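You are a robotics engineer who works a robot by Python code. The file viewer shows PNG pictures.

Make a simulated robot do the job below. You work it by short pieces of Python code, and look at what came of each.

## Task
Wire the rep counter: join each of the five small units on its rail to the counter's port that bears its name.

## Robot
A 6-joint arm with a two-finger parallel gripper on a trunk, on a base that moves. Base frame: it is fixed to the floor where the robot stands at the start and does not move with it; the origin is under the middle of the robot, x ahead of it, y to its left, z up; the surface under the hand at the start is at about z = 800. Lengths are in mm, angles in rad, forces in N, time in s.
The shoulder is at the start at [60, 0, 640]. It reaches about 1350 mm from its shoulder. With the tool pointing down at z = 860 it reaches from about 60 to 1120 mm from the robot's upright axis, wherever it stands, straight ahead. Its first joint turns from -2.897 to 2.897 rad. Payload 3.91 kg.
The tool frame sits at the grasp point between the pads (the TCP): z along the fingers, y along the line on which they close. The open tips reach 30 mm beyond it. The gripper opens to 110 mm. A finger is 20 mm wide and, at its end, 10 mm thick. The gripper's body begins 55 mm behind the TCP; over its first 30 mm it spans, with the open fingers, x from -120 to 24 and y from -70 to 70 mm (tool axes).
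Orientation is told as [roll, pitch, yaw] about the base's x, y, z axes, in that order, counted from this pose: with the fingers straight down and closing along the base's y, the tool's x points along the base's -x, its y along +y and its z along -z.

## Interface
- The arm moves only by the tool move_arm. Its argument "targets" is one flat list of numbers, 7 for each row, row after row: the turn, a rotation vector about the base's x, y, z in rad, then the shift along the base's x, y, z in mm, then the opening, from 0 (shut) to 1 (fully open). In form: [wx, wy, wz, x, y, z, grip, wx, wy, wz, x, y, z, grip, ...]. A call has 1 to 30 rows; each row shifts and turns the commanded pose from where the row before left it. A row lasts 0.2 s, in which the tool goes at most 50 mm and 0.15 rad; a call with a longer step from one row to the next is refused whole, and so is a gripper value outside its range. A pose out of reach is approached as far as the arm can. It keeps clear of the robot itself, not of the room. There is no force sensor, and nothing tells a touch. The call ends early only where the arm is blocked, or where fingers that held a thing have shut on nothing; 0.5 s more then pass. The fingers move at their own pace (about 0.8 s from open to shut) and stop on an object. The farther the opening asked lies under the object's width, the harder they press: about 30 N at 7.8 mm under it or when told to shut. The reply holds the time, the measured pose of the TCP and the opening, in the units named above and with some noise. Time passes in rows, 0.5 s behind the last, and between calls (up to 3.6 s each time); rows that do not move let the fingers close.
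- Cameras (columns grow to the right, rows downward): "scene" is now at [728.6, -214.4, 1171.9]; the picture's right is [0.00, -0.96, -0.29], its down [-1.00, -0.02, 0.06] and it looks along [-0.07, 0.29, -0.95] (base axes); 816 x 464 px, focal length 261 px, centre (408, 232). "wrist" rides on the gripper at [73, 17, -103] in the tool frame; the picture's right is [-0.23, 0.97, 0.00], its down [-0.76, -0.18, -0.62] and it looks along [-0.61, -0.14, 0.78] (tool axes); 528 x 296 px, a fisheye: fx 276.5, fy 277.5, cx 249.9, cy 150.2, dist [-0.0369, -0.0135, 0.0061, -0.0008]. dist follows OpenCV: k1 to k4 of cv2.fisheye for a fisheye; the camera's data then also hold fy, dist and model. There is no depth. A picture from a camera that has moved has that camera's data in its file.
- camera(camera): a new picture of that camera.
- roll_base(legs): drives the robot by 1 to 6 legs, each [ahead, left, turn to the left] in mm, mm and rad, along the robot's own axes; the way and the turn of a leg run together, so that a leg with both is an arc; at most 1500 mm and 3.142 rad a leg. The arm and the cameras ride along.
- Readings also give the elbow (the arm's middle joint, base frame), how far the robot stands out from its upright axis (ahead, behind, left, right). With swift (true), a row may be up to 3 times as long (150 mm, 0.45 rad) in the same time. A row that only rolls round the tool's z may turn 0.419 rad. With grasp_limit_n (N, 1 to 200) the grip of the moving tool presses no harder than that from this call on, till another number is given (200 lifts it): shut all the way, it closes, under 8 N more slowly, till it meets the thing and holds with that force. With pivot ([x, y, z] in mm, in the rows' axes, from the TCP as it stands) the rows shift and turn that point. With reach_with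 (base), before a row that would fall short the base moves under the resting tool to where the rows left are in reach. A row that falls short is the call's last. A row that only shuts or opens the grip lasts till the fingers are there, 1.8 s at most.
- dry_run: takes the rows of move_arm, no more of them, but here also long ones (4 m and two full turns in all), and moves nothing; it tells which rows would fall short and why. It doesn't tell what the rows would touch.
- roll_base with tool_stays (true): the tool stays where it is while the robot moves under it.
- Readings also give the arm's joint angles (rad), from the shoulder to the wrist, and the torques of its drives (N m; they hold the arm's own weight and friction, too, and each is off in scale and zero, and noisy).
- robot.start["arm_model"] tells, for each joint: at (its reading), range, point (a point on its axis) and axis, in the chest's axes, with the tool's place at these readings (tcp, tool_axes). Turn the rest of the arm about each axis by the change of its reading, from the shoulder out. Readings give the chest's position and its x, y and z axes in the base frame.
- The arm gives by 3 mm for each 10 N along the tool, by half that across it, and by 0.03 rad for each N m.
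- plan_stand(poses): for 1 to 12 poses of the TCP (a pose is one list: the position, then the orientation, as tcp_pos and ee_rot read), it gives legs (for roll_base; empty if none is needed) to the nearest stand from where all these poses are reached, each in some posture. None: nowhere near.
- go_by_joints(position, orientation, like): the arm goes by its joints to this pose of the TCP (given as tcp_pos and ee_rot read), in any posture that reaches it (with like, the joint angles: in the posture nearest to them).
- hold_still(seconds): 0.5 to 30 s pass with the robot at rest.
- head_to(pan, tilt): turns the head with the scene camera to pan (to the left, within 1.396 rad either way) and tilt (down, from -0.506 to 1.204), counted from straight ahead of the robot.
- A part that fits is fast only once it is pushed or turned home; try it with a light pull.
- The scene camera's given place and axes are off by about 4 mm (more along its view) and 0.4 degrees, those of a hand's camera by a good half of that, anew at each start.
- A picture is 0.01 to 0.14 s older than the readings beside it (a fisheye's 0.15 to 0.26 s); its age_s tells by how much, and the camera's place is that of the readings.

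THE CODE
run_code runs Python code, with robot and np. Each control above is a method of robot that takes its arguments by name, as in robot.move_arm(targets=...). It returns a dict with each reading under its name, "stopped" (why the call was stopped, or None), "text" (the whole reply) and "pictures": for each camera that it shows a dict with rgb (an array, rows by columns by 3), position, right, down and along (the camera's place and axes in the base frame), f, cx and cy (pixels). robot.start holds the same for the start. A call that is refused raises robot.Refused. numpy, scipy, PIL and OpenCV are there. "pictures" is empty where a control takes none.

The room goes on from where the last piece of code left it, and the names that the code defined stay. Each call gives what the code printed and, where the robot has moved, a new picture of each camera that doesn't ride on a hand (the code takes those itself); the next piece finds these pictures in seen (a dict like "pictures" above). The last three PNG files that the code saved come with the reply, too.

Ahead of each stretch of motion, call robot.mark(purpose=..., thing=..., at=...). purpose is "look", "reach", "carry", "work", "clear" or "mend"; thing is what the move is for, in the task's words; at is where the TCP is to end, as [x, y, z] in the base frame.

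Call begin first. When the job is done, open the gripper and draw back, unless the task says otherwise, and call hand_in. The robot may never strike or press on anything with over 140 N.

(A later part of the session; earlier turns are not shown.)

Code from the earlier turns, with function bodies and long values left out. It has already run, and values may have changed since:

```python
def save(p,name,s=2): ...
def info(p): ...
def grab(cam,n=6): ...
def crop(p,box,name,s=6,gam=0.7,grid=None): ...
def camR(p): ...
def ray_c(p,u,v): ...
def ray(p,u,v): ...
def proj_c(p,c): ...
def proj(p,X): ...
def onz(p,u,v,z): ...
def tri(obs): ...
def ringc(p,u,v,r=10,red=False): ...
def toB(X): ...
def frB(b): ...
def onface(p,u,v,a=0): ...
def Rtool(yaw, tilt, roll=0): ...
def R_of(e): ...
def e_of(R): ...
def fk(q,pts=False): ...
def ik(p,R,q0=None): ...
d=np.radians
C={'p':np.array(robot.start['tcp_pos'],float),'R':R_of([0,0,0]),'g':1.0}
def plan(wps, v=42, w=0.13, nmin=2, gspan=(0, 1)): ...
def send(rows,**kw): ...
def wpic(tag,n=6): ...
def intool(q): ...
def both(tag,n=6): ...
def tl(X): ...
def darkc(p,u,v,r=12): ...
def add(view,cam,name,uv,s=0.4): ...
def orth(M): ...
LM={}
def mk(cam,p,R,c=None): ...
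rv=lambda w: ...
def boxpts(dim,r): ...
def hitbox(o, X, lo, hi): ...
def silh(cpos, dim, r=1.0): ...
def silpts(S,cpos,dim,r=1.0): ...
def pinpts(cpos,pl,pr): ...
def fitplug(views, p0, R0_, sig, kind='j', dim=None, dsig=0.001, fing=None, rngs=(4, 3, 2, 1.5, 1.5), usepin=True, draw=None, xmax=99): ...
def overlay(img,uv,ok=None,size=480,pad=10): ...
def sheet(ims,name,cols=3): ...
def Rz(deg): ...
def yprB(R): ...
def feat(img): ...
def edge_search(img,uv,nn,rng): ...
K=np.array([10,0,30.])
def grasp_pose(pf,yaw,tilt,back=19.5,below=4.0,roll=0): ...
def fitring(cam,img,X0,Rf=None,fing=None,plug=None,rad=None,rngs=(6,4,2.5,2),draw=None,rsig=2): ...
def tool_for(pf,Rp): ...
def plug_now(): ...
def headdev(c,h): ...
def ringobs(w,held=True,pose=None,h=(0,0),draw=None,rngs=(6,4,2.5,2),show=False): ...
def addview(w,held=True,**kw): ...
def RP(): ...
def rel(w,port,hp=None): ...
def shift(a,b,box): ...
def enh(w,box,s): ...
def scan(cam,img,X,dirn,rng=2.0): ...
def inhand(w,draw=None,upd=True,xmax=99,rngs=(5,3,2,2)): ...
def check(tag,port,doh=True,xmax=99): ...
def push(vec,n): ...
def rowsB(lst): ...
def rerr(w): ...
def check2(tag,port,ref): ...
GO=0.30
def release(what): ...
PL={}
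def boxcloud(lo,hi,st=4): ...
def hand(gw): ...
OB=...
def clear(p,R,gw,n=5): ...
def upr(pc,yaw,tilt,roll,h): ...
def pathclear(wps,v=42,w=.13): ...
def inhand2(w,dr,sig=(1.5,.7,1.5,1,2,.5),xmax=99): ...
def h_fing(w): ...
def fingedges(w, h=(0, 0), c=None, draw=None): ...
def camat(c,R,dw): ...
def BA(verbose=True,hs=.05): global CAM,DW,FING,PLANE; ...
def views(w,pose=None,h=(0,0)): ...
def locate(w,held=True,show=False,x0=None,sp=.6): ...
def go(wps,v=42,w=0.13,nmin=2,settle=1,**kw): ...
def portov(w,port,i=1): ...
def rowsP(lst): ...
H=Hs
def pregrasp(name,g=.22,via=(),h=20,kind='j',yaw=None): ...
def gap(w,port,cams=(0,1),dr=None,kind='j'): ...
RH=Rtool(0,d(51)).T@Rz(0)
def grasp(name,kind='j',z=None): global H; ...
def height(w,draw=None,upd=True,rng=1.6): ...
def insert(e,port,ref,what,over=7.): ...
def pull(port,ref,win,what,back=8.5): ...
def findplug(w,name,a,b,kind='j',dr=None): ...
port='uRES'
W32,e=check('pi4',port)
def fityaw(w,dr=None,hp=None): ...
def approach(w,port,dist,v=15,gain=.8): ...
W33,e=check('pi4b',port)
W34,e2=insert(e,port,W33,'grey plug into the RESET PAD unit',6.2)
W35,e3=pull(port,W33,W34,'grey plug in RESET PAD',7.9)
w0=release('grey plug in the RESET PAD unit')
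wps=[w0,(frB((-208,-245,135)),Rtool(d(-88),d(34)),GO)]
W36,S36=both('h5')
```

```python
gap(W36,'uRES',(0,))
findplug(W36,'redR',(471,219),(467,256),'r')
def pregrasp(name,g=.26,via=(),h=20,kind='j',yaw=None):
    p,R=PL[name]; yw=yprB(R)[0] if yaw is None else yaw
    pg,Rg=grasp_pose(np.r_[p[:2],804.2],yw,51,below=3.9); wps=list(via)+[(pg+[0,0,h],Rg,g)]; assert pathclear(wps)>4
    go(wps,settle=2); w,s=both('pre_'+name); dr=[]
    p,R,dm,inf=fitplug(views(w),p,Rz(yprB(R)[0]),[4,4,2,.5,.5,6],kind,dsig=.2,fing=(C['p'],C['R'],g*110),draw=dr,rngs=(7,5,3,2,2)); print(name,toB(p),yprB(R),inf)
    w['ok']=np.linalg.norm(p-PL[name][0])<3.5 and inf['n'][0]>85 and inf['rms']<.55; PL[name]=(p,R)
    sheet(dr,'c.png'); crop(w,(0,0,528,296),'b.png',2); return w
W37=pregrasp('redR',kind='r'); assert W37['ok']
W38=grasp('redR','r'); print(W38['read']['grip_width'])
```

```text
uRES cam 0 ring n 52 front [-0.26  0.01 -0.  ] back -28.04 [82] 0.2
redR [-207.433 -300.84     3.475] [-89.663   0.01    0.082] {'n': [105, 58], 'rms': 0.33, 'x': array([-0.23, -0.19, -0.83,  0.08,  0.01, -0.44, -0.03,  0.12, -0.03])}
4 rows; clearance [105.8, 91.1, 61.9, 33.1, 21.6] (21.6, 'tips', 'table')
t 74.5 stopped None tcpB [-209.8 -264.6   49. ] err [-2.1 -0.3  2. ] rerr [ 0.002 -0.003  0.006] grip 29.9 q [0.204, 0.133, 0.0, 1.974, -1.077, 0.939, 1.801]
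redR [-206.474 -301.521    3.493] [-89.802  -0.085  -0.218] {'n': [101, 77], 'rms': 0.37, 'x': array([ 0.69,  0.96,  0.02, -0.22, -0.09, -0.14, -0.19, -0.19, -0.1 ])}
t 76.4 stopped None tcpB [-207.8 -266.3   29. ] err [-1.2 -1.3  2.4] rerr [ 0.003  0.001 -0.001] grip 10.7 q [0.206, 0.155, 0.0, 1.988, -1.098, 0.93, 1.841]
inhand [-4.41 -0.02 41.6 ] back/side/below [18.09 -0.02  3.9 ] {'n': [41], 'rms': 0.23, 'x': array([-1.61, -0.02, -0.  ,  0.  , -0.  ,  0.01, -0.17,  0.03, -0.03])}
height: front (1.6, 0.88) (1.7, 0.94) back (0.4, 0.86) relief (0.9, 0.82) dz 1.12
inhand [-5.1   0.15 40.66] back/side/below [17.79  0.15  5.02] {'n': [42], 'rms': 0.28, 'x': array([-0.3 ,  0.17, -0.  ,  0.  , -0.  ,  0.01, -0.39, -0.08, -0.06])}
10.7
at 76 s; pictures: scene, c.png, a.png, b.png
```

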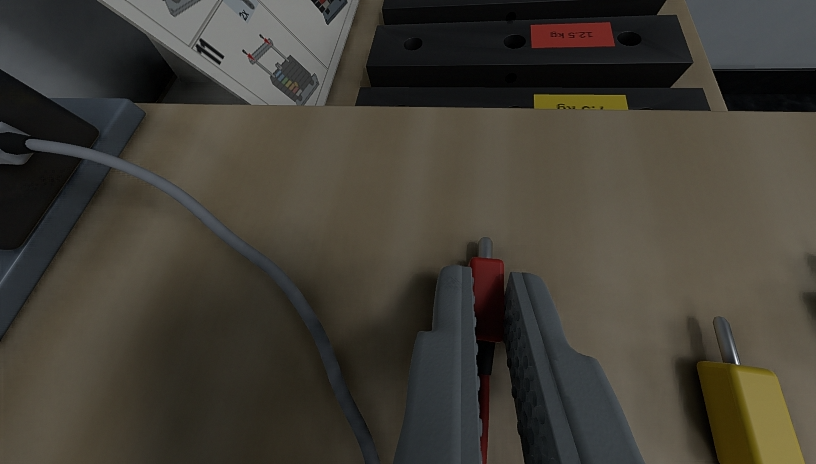

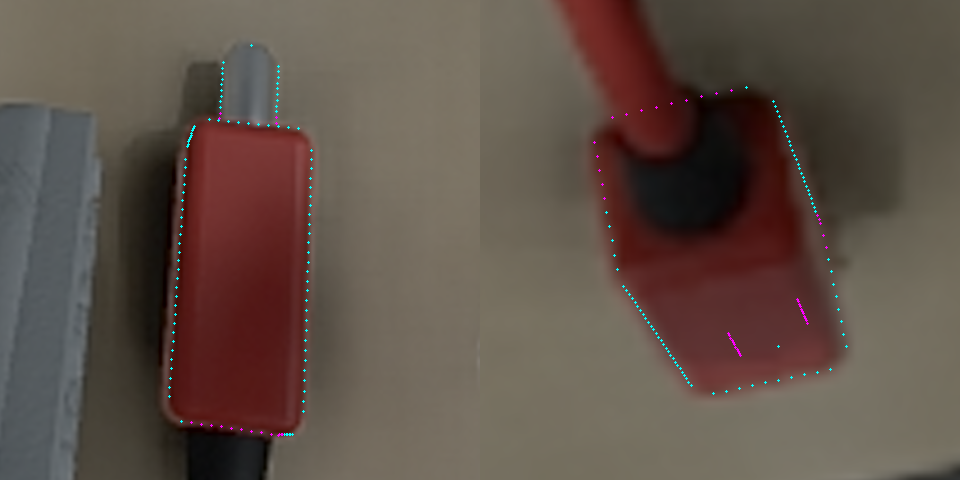

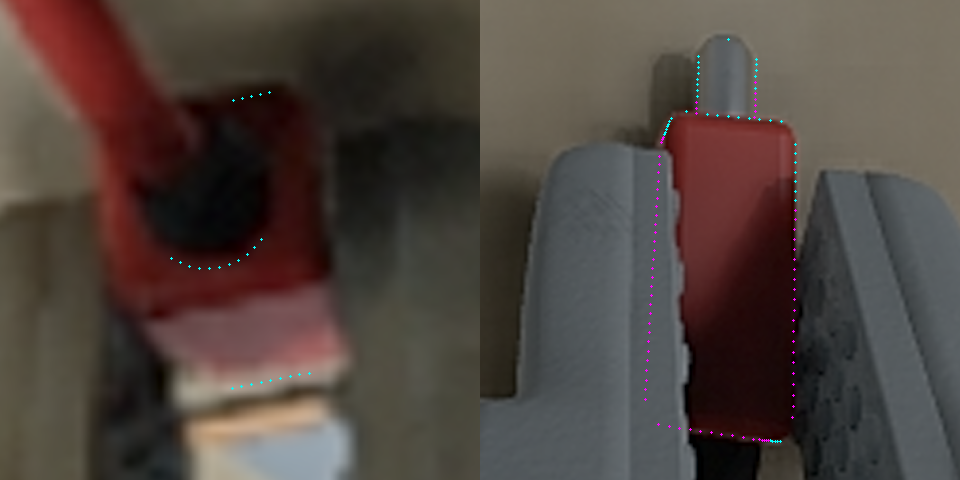

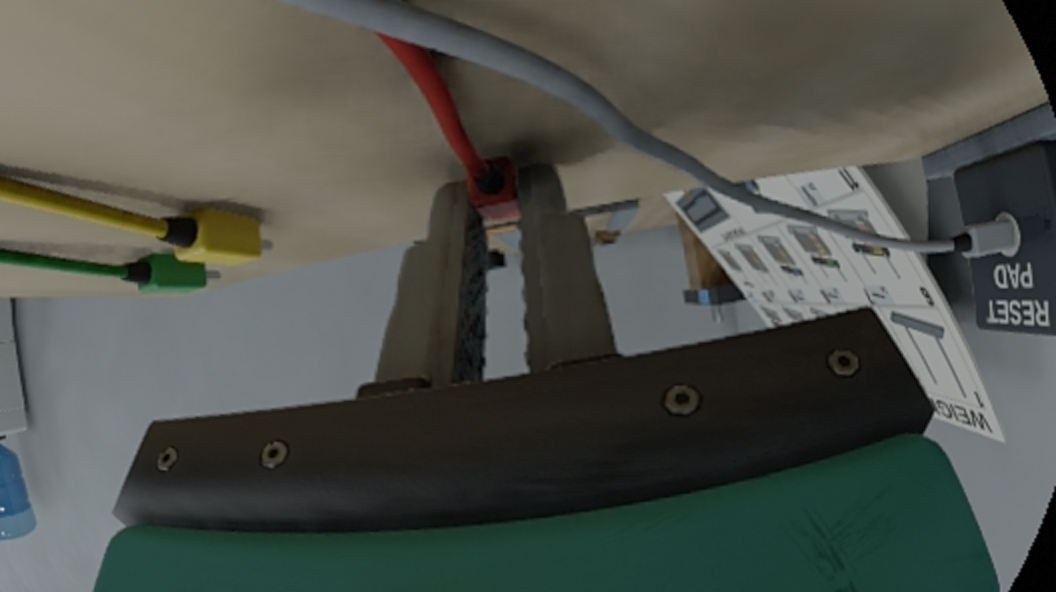

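```python
H['p']=K+RH@np.array([18,0,4.2]); port='cBAT'; pb=toB(LM[port])
robot.mark(purpose='carry',thing='red plug to the counter port BATTERY',at=[float(x) for x in tool_for(LM[port],RP())[0]])
wps=[(*tool_for(frB((-203,-293,36)),Rz(-84)),0),(*tool_for(frB((-145,-190,62)),Rz(-42)),0),(*tool_for(frB((-75,pb[1]-12,50)),Rz(-6)),0),(*tool_for(LM[port]+RP()@[-38,0,0],RP()),0)]
assert pathclear(wps)>0
go(wps,settle=3)
W39,e=check('pi5',port); fityaw(W39);
```

```text
14 rows; clearance [1.2, 24.2, 39.1, 46.5, 51.9, 55.7, 58.1, 59.0, 58.9, 57.6, 55.5, 52.6, 49.1, 43.8, 40.4] (1.2, 'tips', 'table')
t 80.0 stopped None tcpB [ -77.  -105.5   66.7] err [ 0.5 -0.7  1. ] rerr [ 0.004  0.002 -0.005] grip 10.7 q [0.223, 0.086, 0.0, 1.997, 1.011, 0.384, -1.246]
locate: n [4, 3] max 1.5 dp [ 0.87 -0.36 -0.41] dr [ 0.6  -0.02 -0.45] h [ 0.03 -0.05]
height: front (0.0, 0.87) (-0.0, 0.84) back (-0.05, 0.89) relief (0.45, 0.88) dz 0.1
inhand [-4.5   0.05 41.07] back/side/below [17.72  0.05  4.3 ] {'n': [45], 'rms': 0.31, 'x': array([-0.28,  0.05, -0.  , -0.  , -0.  ,  0.  , -0.27, -0.12, -0.05])}
front-port [-37.4   -0.34  -0.3 ] tip-port [-27.9   -0.38  -0.3 ] ypr [-0.26 -0.01  0.34]
pi5 yaw 1.42 [17.75  0.16  4.3 ] 0.35
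at 80 s; pictures: scene, a.png, b.png
```

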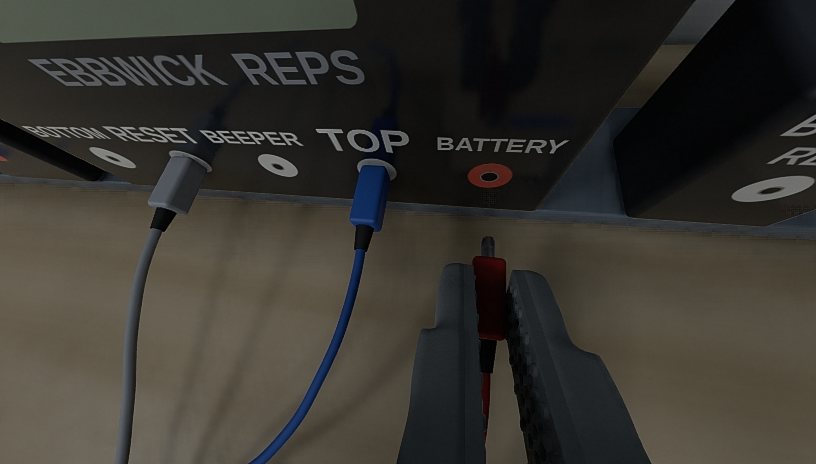

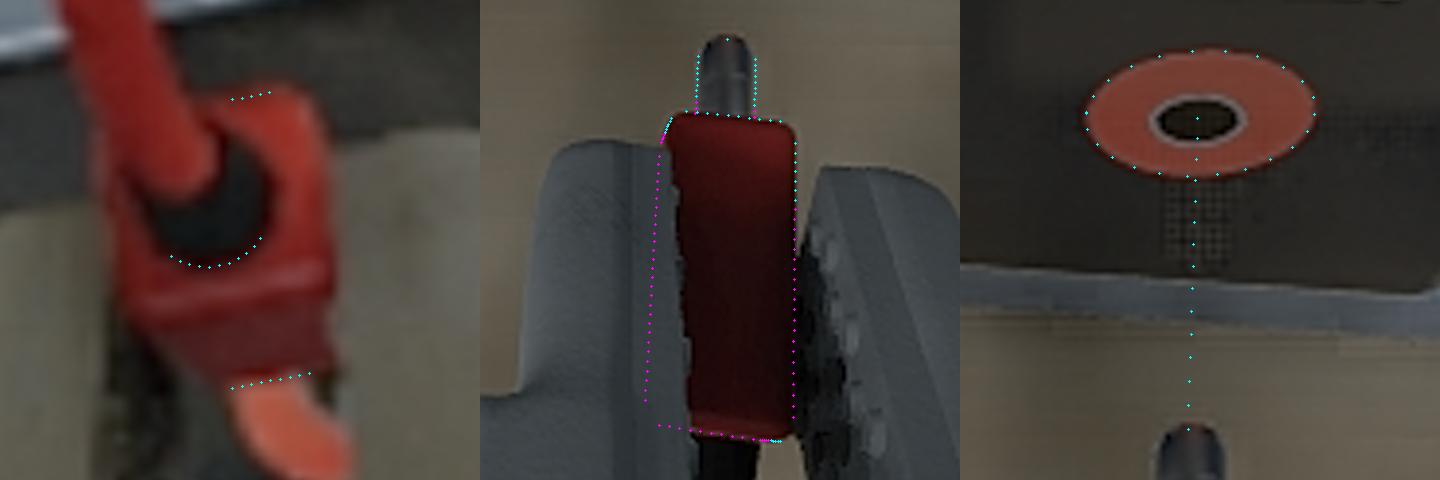

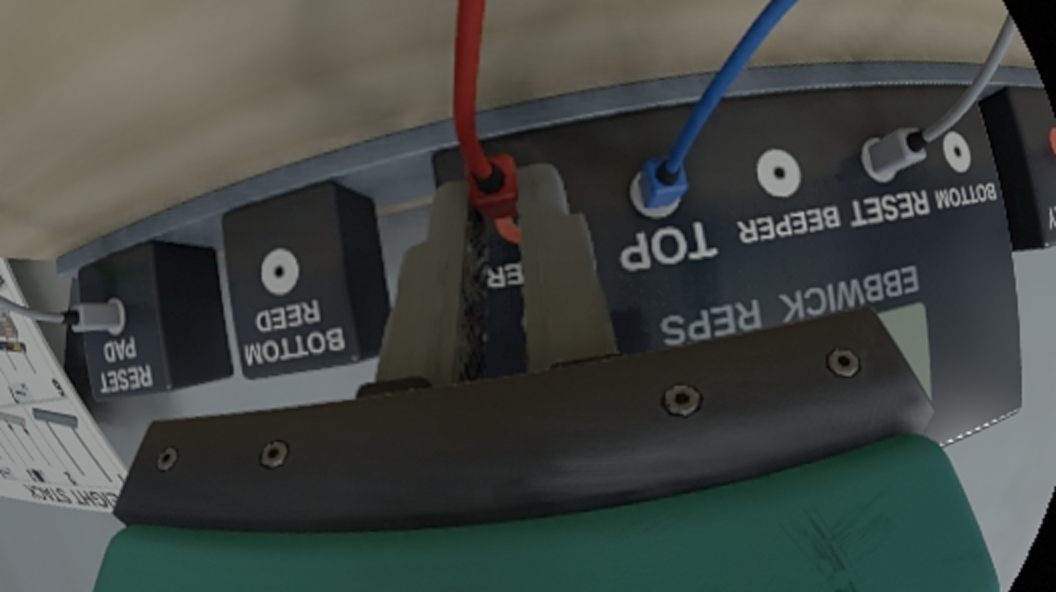

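```python
approach(W39,port,13)
W40,e=check('pi5b',port)
```

```text
t 81.3 stopped None tcpB [ -53.3 -104.4   67.8] err [-0.4 -0.1  1.8] rerr [ 0.005  0.002 -0.002] grip 10.7 q [0.206, 0.12, 0.0, 1.955, 0.979, 0.375, -1.204]
locate: n [3, 3] max 0.9 dp [ 0.98  0.08 -0.25] dr [ 0.55 -0.03 -0.47] h [ 0.01 -0.04]
height: front (0.05, 0.84) (0.05, 0.84) back (-0.05, 0.89) relief (0.45, 0.86) dz 0.12
inhand [-4.56  0.06 40.95] back/side/below [17.68  0.06  4.42] {'n': [45], 'rms': 0.33, 'x': array([-0.04,  0.02, -0.  ,  0.  , -0.  ,  0.01, -0.27, -0.12, -0.04])}
front-port [-12.76   0.36   0.21] tip-port [-3.26  0.31  0.22] ypr [-0.27 -0.02  0.31]
at 81 s; pictures: scene, a.png, b.png
```

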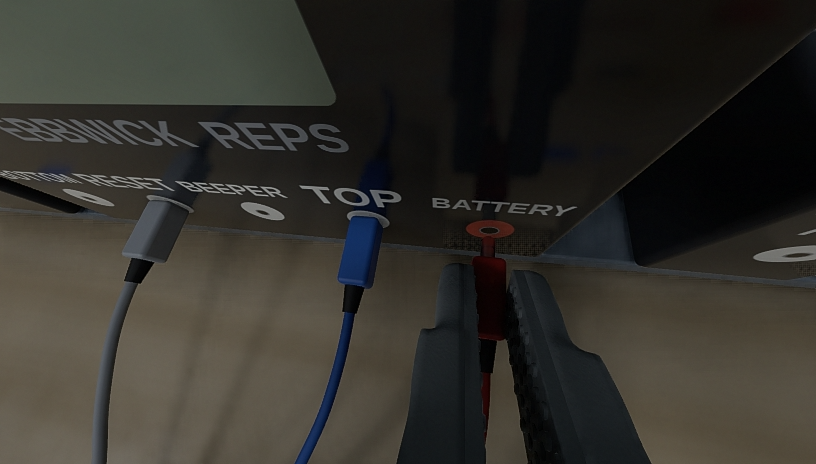

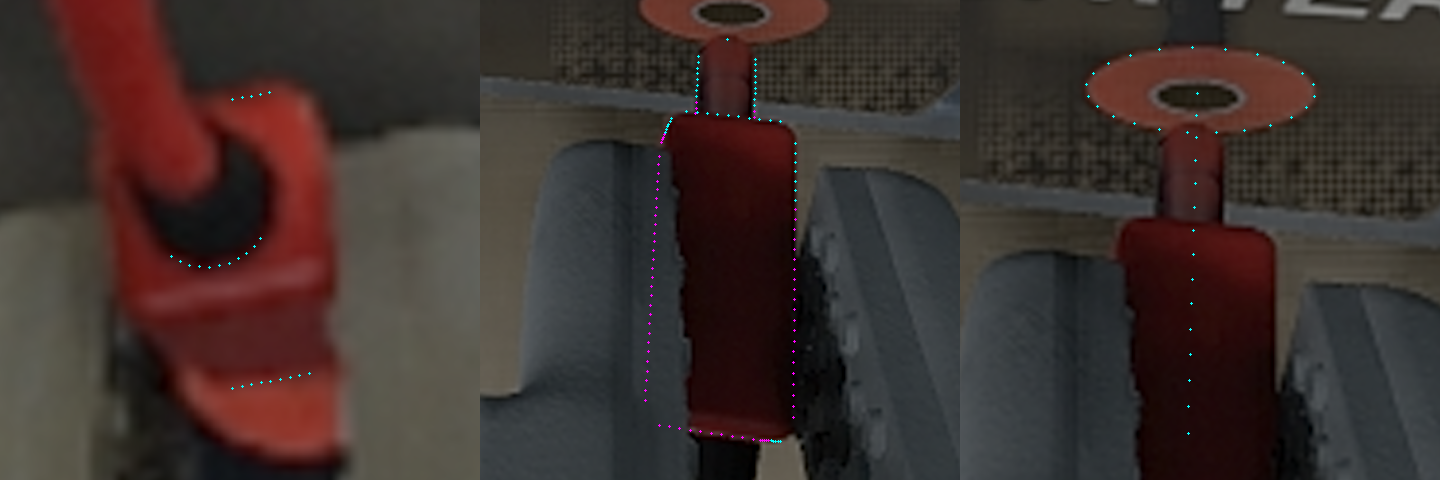

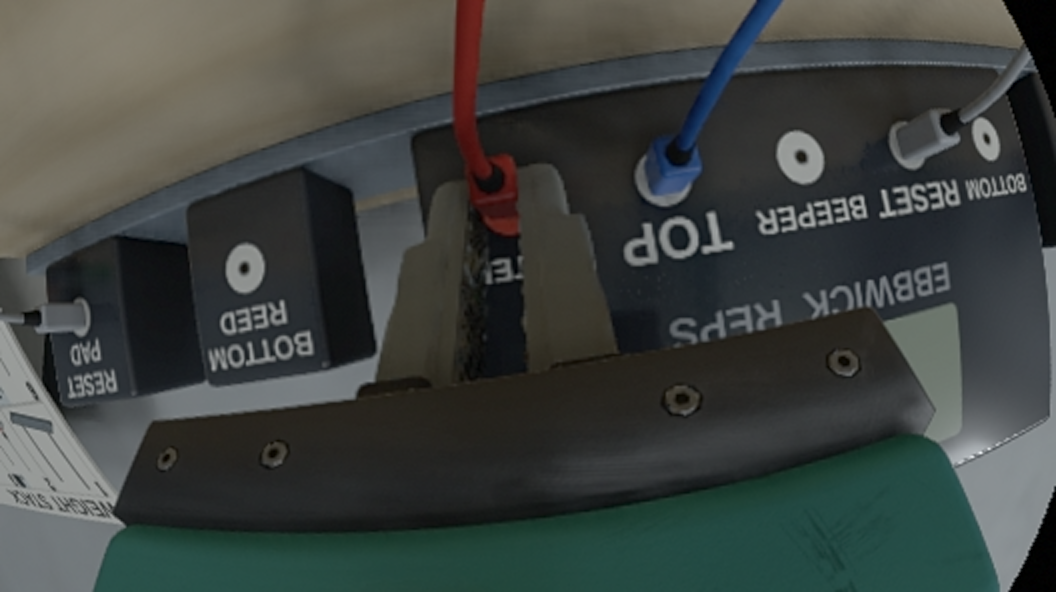

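```python
W41,e2=insert(e*[1,.8,.5],port,W40,'red plug into the counter port BATTERY',6.0); print(W40['read']['joint torques'])
```

```text
t 83.2 stopped None tcpB [ -39.5 -105.5   67.9] err [-5.4 -0.9  2. ] rerr [0.003 0.01  0.002] grip 10.7 q [0.199, 0.141, 0.0, 1.925, 0.937, 0.382, -1.161]
locate: n [1, 3] max 0.1 dp [-5.36 -0.3   0.01] dr [0.5  0.01 0.04] h [-0.01  0.  ]
front-port [-0.34 -0.1   0.35] tip-port [ 9.16 -0.1   0.35] ypr [0.02 0.   0.29]
head shift: finger (np.float64(0.0), np.float64(0.0), 0.87) plug back (np.float64(0.0), np.float64(0.0), 0.98) torques [-5.82, -31.55, 1.48, -27.08, 1.01, -2.1, -0.07]
[-4.47, -34.1, 1.46, -21.06, 0.5, -0.15, -0.12]
at 83 s; pictures: scene, in.png
```

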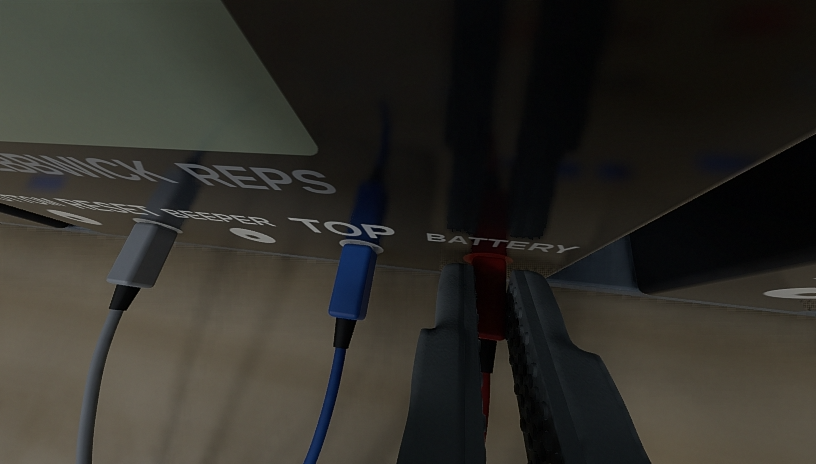

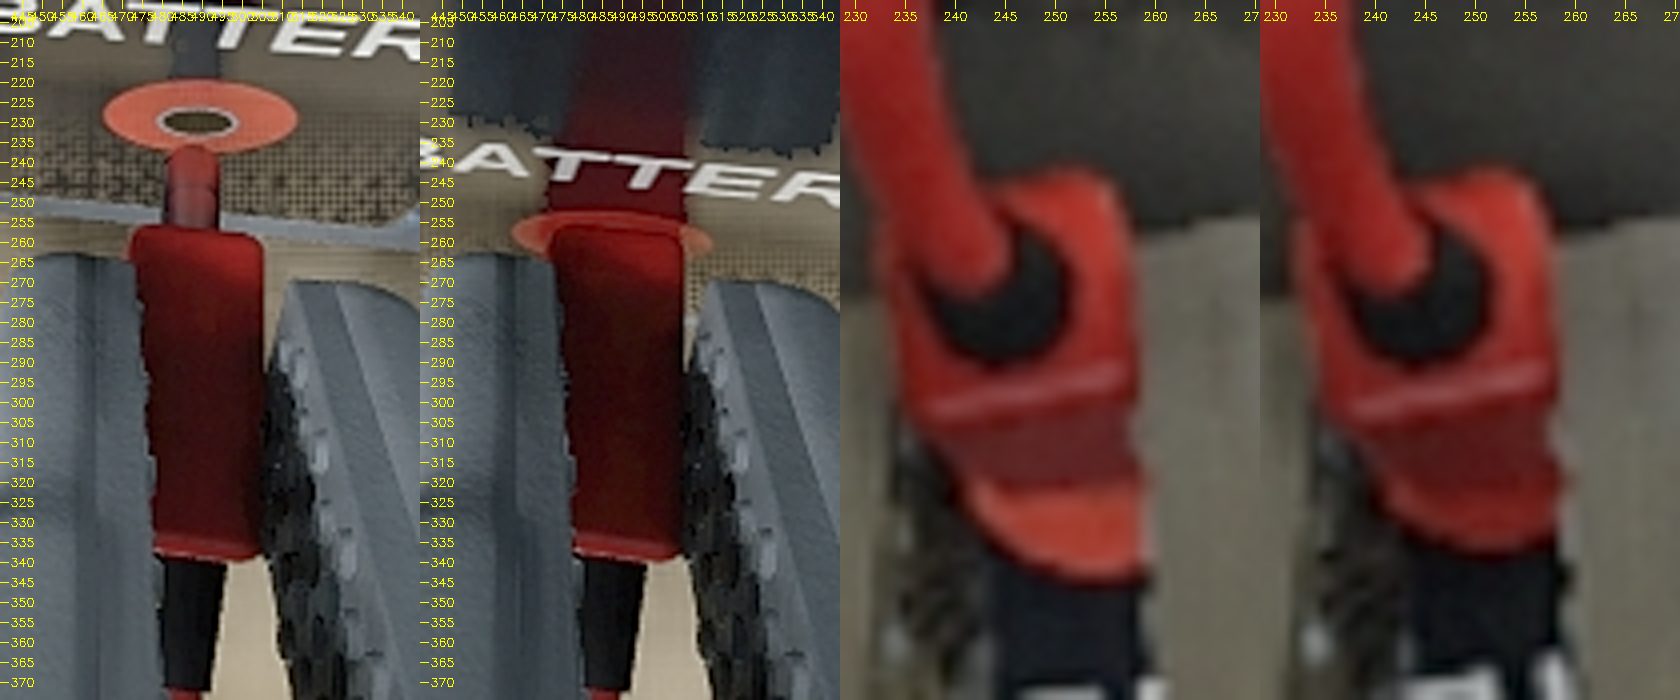

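```python
def pull(port,ref,win,what,back=8.5):
    robot.mark(purpose='work',thing='light pull on the '+what,at=[float(x) for x in C['p']+RP()@[-back,0,0]])
    send(rowsB([(-back*.5,0,0),(-back*.35,0,0),(-back*.15,0,0),(0,0,0),(0,0,0)]))
    return check2('pu_'+port,port,ref)
W42,e3=pull(port,W40,W41,'red plug in BATTERY',7.2)
assert abs(e3[0]-e2[0])<.5
w0=release('red plug in the counter port BATTERY')
robot.mark(purpose='reach',thing='left plug of the red lead',at=[float(x) for x in frB((-210,322,27))])
wps=[w0,(frB((-145,110,145)),Rtool(d(42),d(42)),GO),(frB((-210,298,138)),Rtool(d(88),d(32)),GO)]; assert pathclear(wps)>3
go(wps,settle=1)
W43,S43=both('h6'); crop(W43,(0,0,528,296),'a.png',2,grid=50); crop(S43,(0,0,816,464),'b.png',2,grid=50)
```

```text
t 84.3 stopped None tcpB [ -39.8 -105.2   67.5] err [ 1.6 -0.6  1.6] rerr [-0.001  0.001  0.001] grip 10.7 q [0.199, 0.136, 0.0, 1.934, 0.969, 0.37, -1.194]
locate: n [1, 3] max 0.3 dp [ 1.86 -0.07 -0.01] dr [ 0.13  0.   -0.25] h [-0.01  0.01]
front-port [-0.33 -0.1   0.33] tip-port [ 9.17 -0.12  0.33] ypr [-0.14  0.    0.07]
head shift: finger (np.float64(0.0), np.float64(0.0), 0.88) plug back (np.float64(0.0), np.float64(0.0), 0.98) torques [-3.35, -37.73, 1.9, -19.98, 0.26, -0.06, -0.11]
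t 84.9 stopped None tcpB [ -42.  -104.8   68.2] err [-0.7 -0.2  2.3] rerr [-0.001  0.001 -0.001] grip 33.0 q [0.199, 0.134, 0.0, 1.936, 0.967, 0.372, -1.19]
15 rows; clearance [6.6, 19.7, 38.5, 51.7, 63.3, 74.0, 84.2, 94.7, 105.7, 116.5, 115.9, 115.0, 113.8, 112.1, 109.7, 108.6] (6.6, 'tips', 'counter')
t 89.4 stopped None tcpB [-212.3  296.3  140.2] err [-2.3 -1.7  2.2] rerr [0.002 0.001 0.002] grip 33.0 q [-0.286, -0.023, 0.0, 1.894, 0.586, 1.25, -1.63]
at 89 s; pictures: scene, pu.png, a.png, b.png
```

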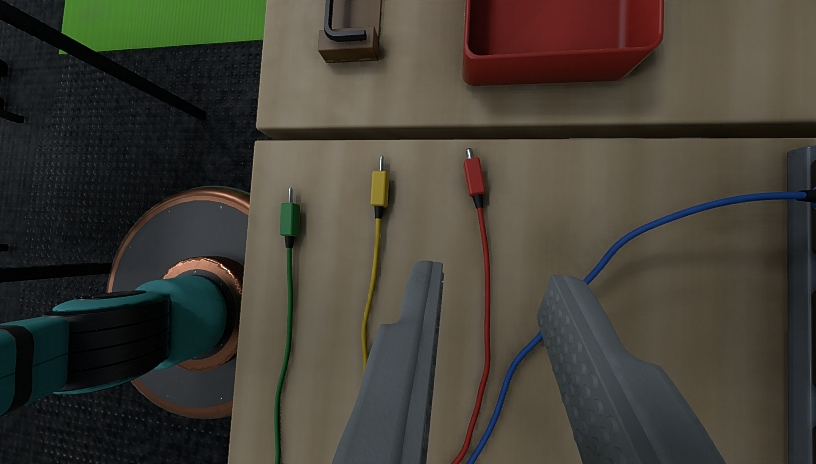

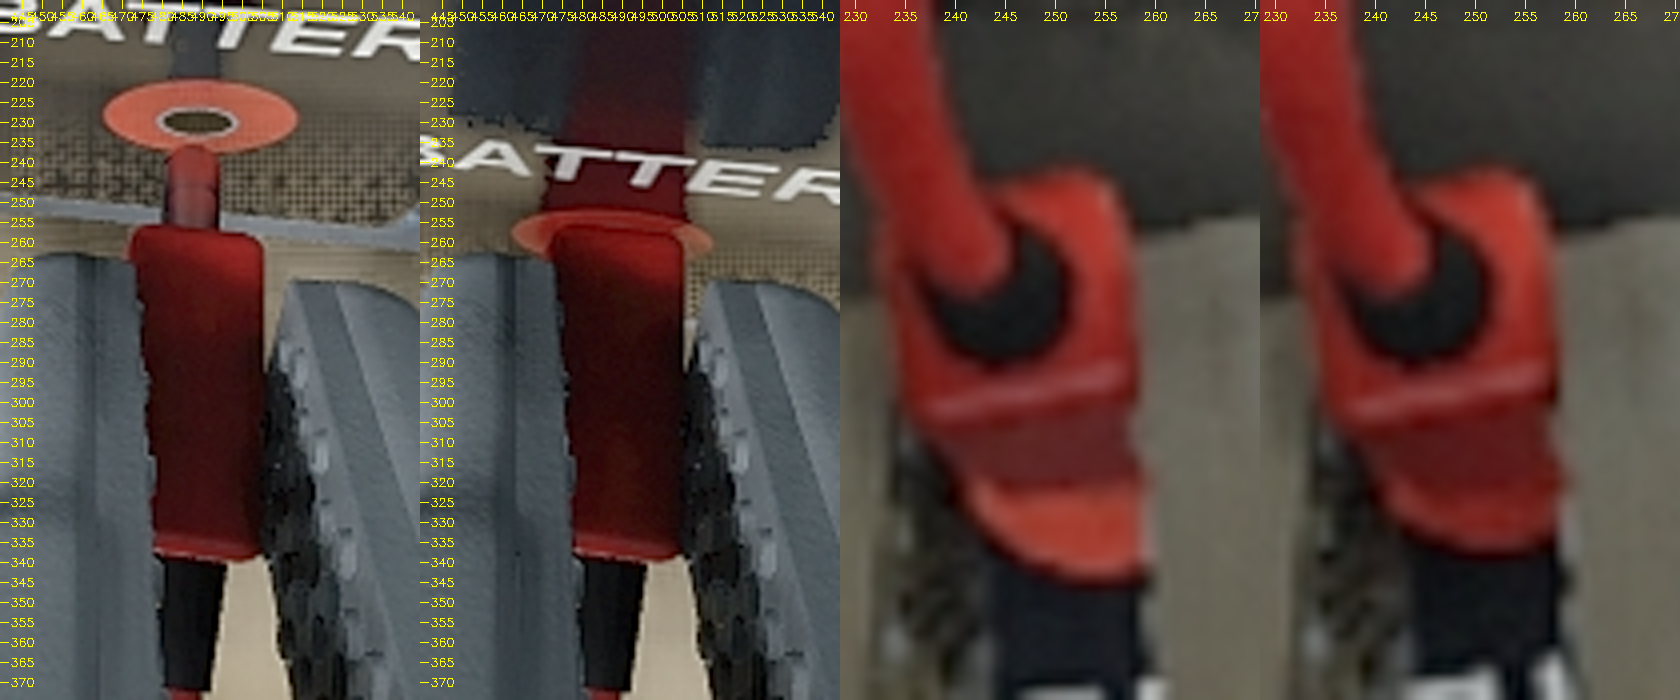

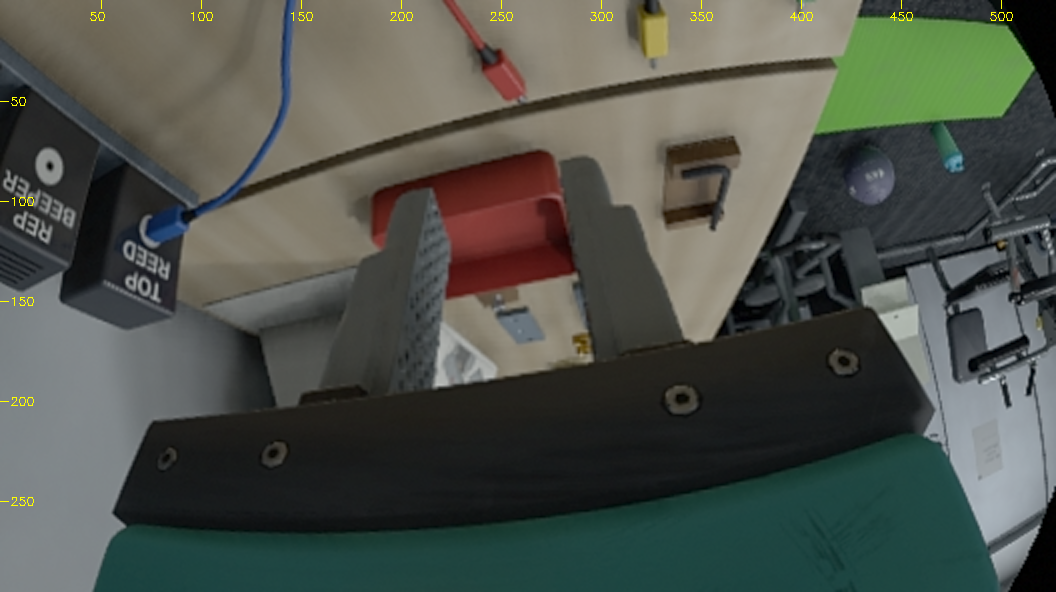

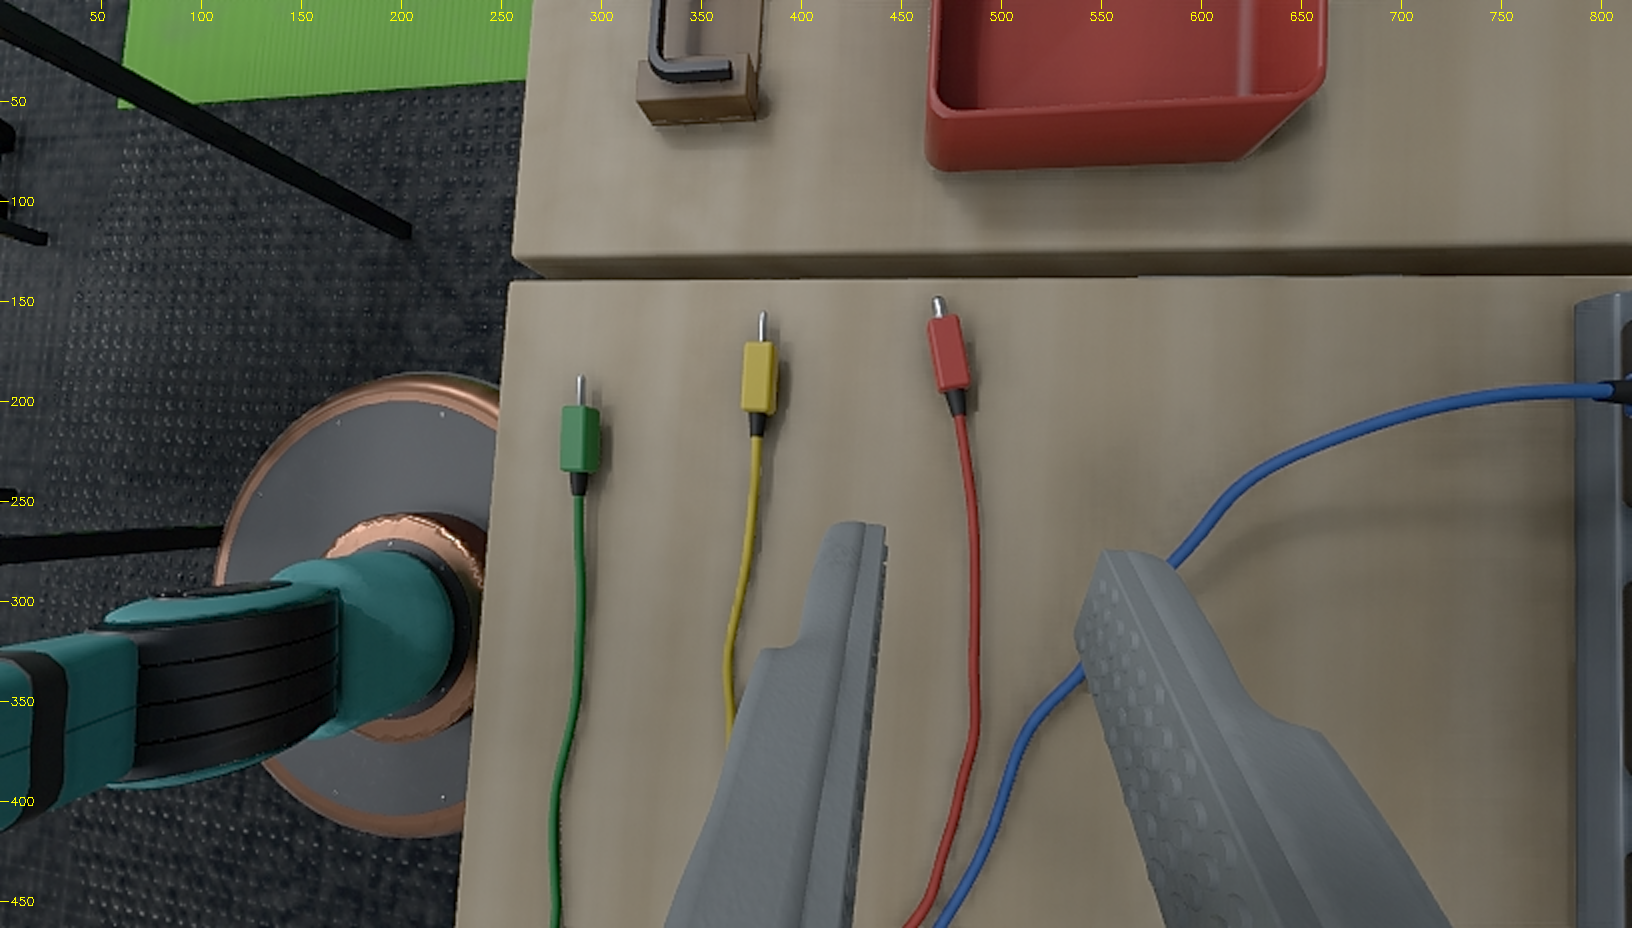

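```python
findplug(W43,'redL',(470.5,157),(477,195),'r'); findplug(W43,'yellowL',(380,170.5),(379,206)); findplug(W43,'greenL',(290.5,202),(290,236))
vs=views(W43); print(toB(onz(vs[0][0],400,139,798.6)),toB(tri([(vs[0][0],256,127),(vs[1][0],417,35.5)])[0]))
OB['side']=([-400,418,-30],[120,900,20])
W44=pregrasp('redL',kind='r'); assert W44['ok']
PL['redL']=(PL['redL'][0]-PL['redL'][1][:,0]*.7,PL['redL'][1])
W45=grasp('redL','r'); print(W45['read']['grip_width'])
```

```text
redL [-211.179  395.887    2.275] [103.211  -0.127   0.089] {'n': [96, 84], 'rms': 0.31, 'x': array([-1.51,  0.28, -2.03,  0.09, -0.13,  0.99, -0.09,  0.02, -0.07])}
yellowL [-282.756  384.546    3.433] [89.816  0.004  0.332] {'n': [97, 98], 'rms': 0.34, 'x': array([-0.91,  0.2 , -0.87,  0.33, -0.  , -2.43, -0.07, -0.36, -0.13])}
greenL [-359.939  355.513    3.905] [92.762 -0.006  0.044] {'n': [115, 22], 'rms': 0.29, 'x': array([-1.18,  0.57, -0.39,  0.04, -0.01, -1.26, -0.05, -0.11, -0.06])}
[-268.883  413.857   -1.4  ] [-403.02   425.06    -2.186]
5 rows; clearance [108.6, 97.1, 74.5, 52.2, 30.3, 21.6] (21.6, 'tips', 'table')
t 90.8 stopped None tcpB [-204.7  361.1   49.2] err [-1.9  0.8  2.2] rerr [-0.005 -0.002 -0.004] grip 29.7 q [-0.307, 0.131, 0.0, 1.976, 0.918, 1.319, -2.065]
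redL [-211.649  394.758    3.01 ] [103.553  -0.211  -0.183] {'n': [99, 82], 'rms': 0.44, 'x': array([-0.99,  0.72,  0.74, -0.18, -0.21,  0.34, -0.13, -0.16, -0.09])}
t 92.5 stopped None tcpB [-202.8  359.3   29.1] err [0.1 0.7 2.6] rerr [-0.004  0.003 -0.   ] grip 10.9 q [-0.304, 0.15, 0.0, 1.993, 0.92, 1.307, -2.1]
inhand [-5.93  0.05 43.48] back/side/below [20.5   0.05  3.9 ] {'n': [46], 'rms': 0.28, 'x': array([ 0.8 ,  0.05, -0.  , -0.  ,  0.  ,  0.03, -0.18,  0.04, -0.01])}
height: front (0.92, 0.82) (0.9, 0.8) back (0.1, 0.89) relief (0.75, 0.66) dz 0.67
inhand [-6.34  0.16 42.91] back/side/below [20.31  0.16  4.57] {'n': [45], 'rms': 0.28, 'x': array([-0.19,  0.11, -0.  , -0.  ,  0.  ,  0.03, -0.3 , -0.02, -0.04])}
10.9
at 93 s; pictures: scene, c.png, a.png, b.png
```

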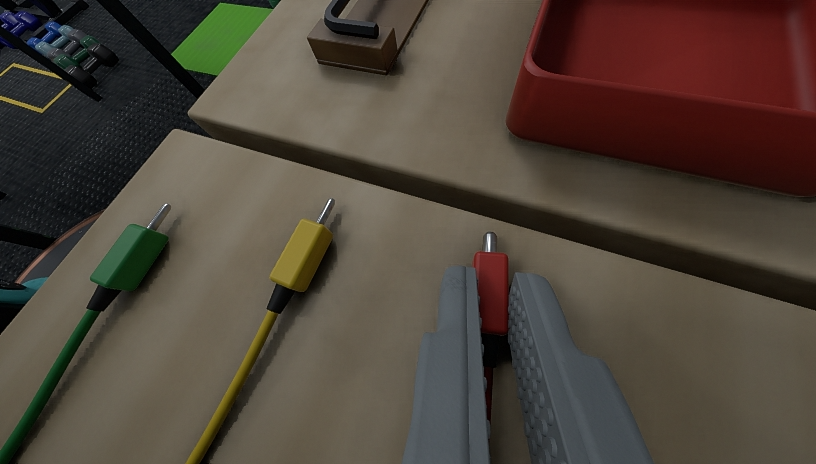

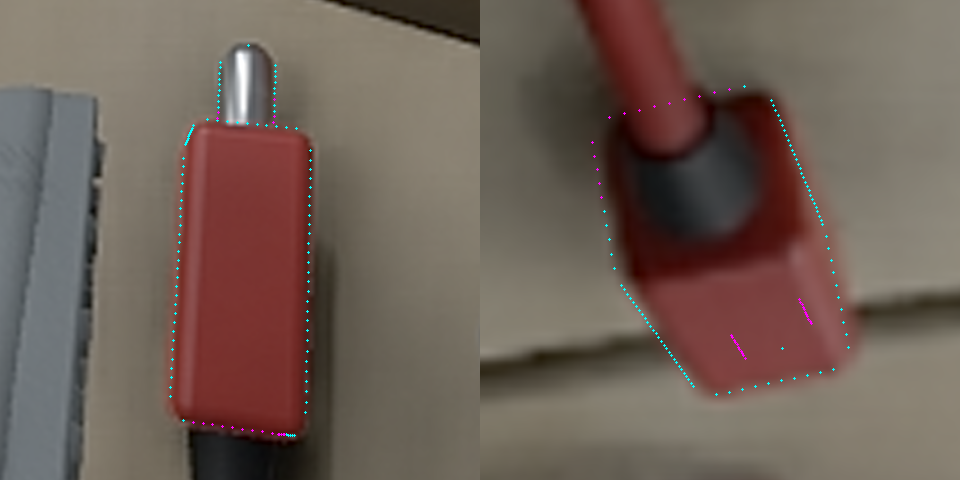

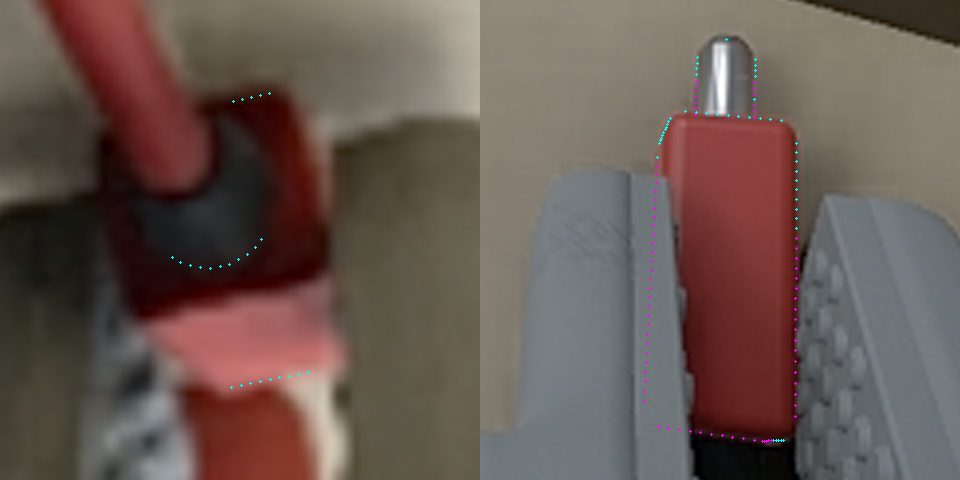

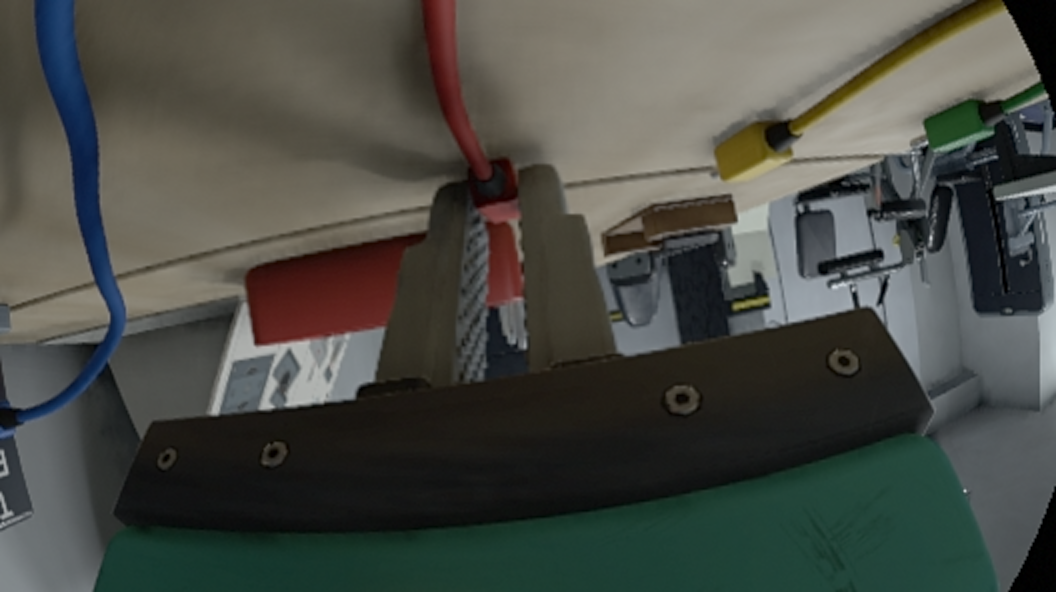

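```python
def jpath(wps,v=42,w=.13):
    rows,P,RR=plan(wps,v,w); q=np.array(C['r']['joint angles']); Q=[]
    for p,R in zip(P,RR): q,c=ik(p,R.as_matrix(),q); Q.append(q)
    Q=np.array(Q); print('J4',Q[:,4].round(2),'\nJ5',Q[:,5].round(2)); return np.abs(np.diff(Q,axis=0)).max()
port='uBAT'; pb=toB(LM[port])
robot.mark(purpose='carry',thing='red plug to the BATTERY 9V unit',at=[float(x) for x in tool_for(LM[port],RP())[0]])
wps=[(*tool_for(frB((-207,386,36)),Rz(96)),0),(*tool_for(frB((-145,285,62)),Rz(45)),0),(*tool_for(frB((-75,pb[1]+14,50)),Rz(6)),0),(*tool_for(LM[port]+RP()@[-36,0,0],RP()),0)]
assert pathclear(wps)>0
m=jpath(wps); print(m); assert m<.6
go(wps,settle=3)
W46,e=check('pi6',port); fityaw(W46);
```

```text
15 rows; clearance [1.1, 20.0, 36.7, 43.6, 49.0, 53.2, 56.1, 57.9, 58.7, 58.5, 57.3, 55.3, 52.5, 49.0, 43.7, 40.1] (1.1, 'tips', 'table')
J4 [ 0.92  0.94  0.97  1.01  1.03  1.05  1.07  1.08  1.09  1.08  1.04  0.96  0.79  0.38 -0.26 -0.48] 
J5 [1.31 1.29 1.22 1.14 1.06 0.98 0.89 0.79 0.69 0.58 0.47 0.36 0.26 0.18 0.16 0.17]
0.7190825601431886
Traceback (most recent call last):
  File "code63", line 10, in <module>
    m=jpath(wps); print(m); assert m<.6
                                   ^^^^
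AssertionError
at 93 s; pictures: none, as the robot has not moved
```

```python
def Rzp(y,p): return Rz(y)@rv([0,d(p),0])
wps=[(*tool_for(frB((-207,386,36)),Rzp(96,2)),0),(*tool_for(frB((-150,300,60)),Rzp(45,12)),0),(*tool_for(frB((-88,pb[1]+30,54)),Rzp(2,12)),0),(*tool_for(LM[port]+RP()@[-36,0,0],RP()),0)]
assert pathclear(wps)>0
m=jpath(wps); print(m); assert m<.45
go(wps,settle=3)
W46,e=check('pi6',port); fityaw(W46);
```

```text
17 rows; clearance [1.1, 19.2, 36.9, 44.0, 49.8, 54.3, 57.6, 59.7, 60.8, 61.0, 60.8, 60.3, 59.4, 58.2, 56.5, 54.2, 44.6, 40.1] (1.1, 'tips', 'table')
J4 [ 0.92  0.92  0.92  0.92  0.91  0.89  0.86  0.81  0.74  0.66  0.58  0.47  0.33  0.16 -0.04 -0.19 -0.34 -0.48] 
J5 [1.31 1.28 1.21 1.14 1.07 0.99 0.91 0.83 0.76 0.68 0.61 0.55 0.5  0.46 0.45 0.42 0.24 0.17]
0.2768077169759556
t 96.6 stopped None tcpB [-78.  195.3  67.3] err [ 1.1 -0.1  1.9] rerr [ 0.003  0.005 -0.001] grip 10.8 q [-0.298, 0.007, 0.0, 2.087, -0.454, 0.178, 0.515]
locate: n [3, 3] max 2.2 dp [ 1.31  0.08 -0.32] dr [ 0.4  -0.01 -0.34] h [-0.01 -0.01]
height: front (-0.1, 0.83) (-0.1, 0.78) back (-0.85, 0.85) relief (-0.15, 0.85) dz -0.3
inhand [-6.    0.08 42.97] back/side/below [20.15  0.08  4.27] {'n': [51], 'rms': 0.23, 'x': array([-0.16, -0.08, -0.  , -0.  ,  0.  ,  0.02, -0.29, -0.01, -0.04])}
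front-port [-34.85  -0.05  -0.62] tip-port [-25.35  -0.08  -0.62] ypr [-0.19 -0.01  0.23]
pi6 yaw 0.4 [20.16  0.1   4.27] 0.3
at 97 s; pictures: scene, a.png, b.png
```

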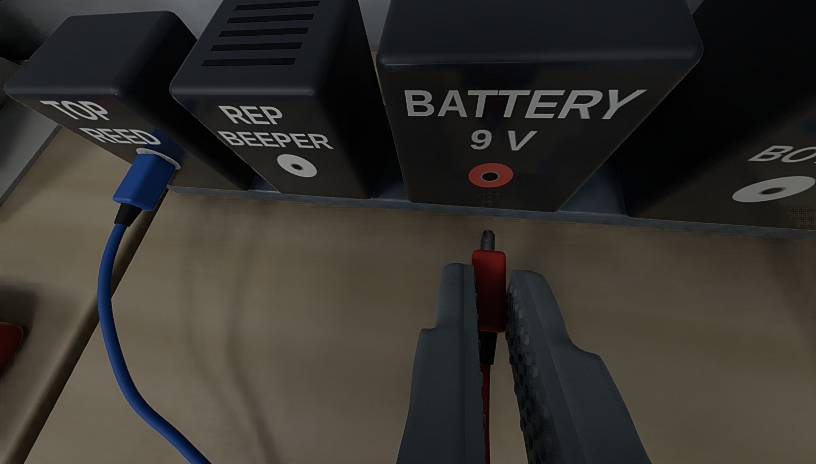

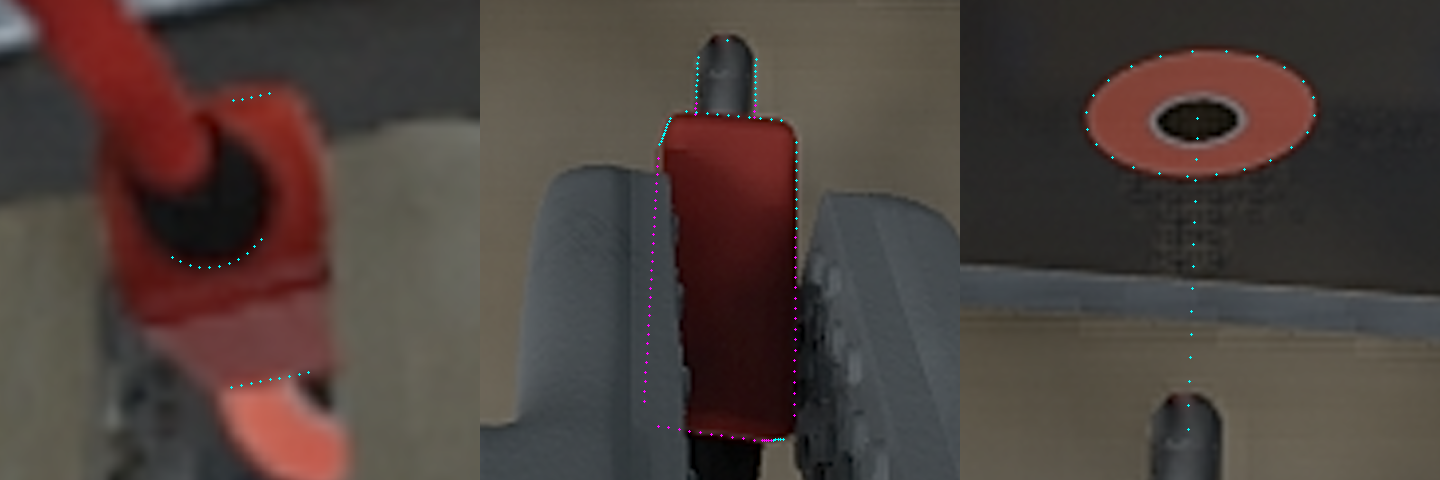

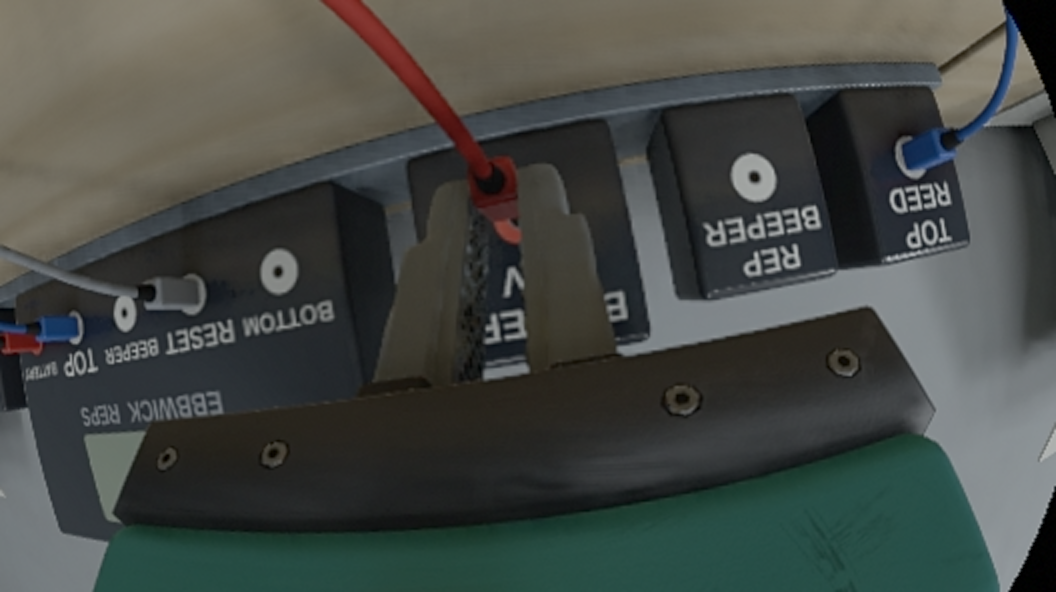

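```python
gap(W46,'uTOP',(0,))
approach(W46,port,13)
W47,e=check('pi6b',port); assert np.abs(e[1:]).max()<1 and abs(e[0]+13)<1.2
W48,e2=insert(e,port,W47,'red plug into the BATTERY 9V unit',6.0); print(W47['read']['joint torques'])
```

```text
uTOP cam 0 ring n 48 front [-0.57  0.01  0.02] back -28.32 [79] 0.26
t 97.9 stopped None tcpB [-57.9 194.1  68.1] err [-0.8 -1.5  2.1] rerr [ 0.002  0.005 -0.001] grip 10.8 q [-0.295, 0.04, 0.0, 2.049, -0.433, 0.182, 0.49]
locate: n [3, 2] max 2.8 dp [ 0.23  0.12 -0.45] dr [ 0.33  0.01 -0.32] h [-0.09 -0.03]
height: front (0.28, 0.91) (0.25, 0.91) back (-0.45, 0.86) relief (0.2, 0.84) dz 0.08
inhand [-5.98  0.14 42.82] back/side/below [20.02  0.14  4.35] {'n': [51], 'rms': 0.28, 'x': array([-0.13,  0.06, -0.  , -0.  ,  0.  ,  0.01, -0.28,  0.01, -0.04])}
front-port [-13.96   0.12  -0.12] tip-port [-4.46  0.09 -0.12] ypr [-0.18  0.01  0.19]
t 99.8 stopped None tcpB [-43.4 194.8  67.2] err [-6.3 -0.8  1.1] rerr [ 0.002  0.017 -0.004] grip 10.8 q [-0.293, 0.066, 0.0, 2.016, -0.384, 0.201, 0.442]
locate: n [2, 2] max 1.0 dp [-6.08 -0.15 -0.36] dr [ 0.46  0.03 -0.33] h [-0.02  0.03]
front-port [-0.31 -0.22  0.08] tip-port [ 9.19 -0.25  0.08] ypr [-0.19  0.02  0.26]
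head shift: finger (np.float64(0.0), np.float64(0.0), 0.84) plug back (np.float64(-0.2), np.float64(0.0), 0.98) torques [-3.42, -24.19, 1.18, -27.37, -0.35, -3.21, -0.05]
[-4.39, -28.84, 2.36, -20.64, -0.09, -0.66, -0.21]
at 100 s; pictures: scene, a.png, b.png, in.png
```

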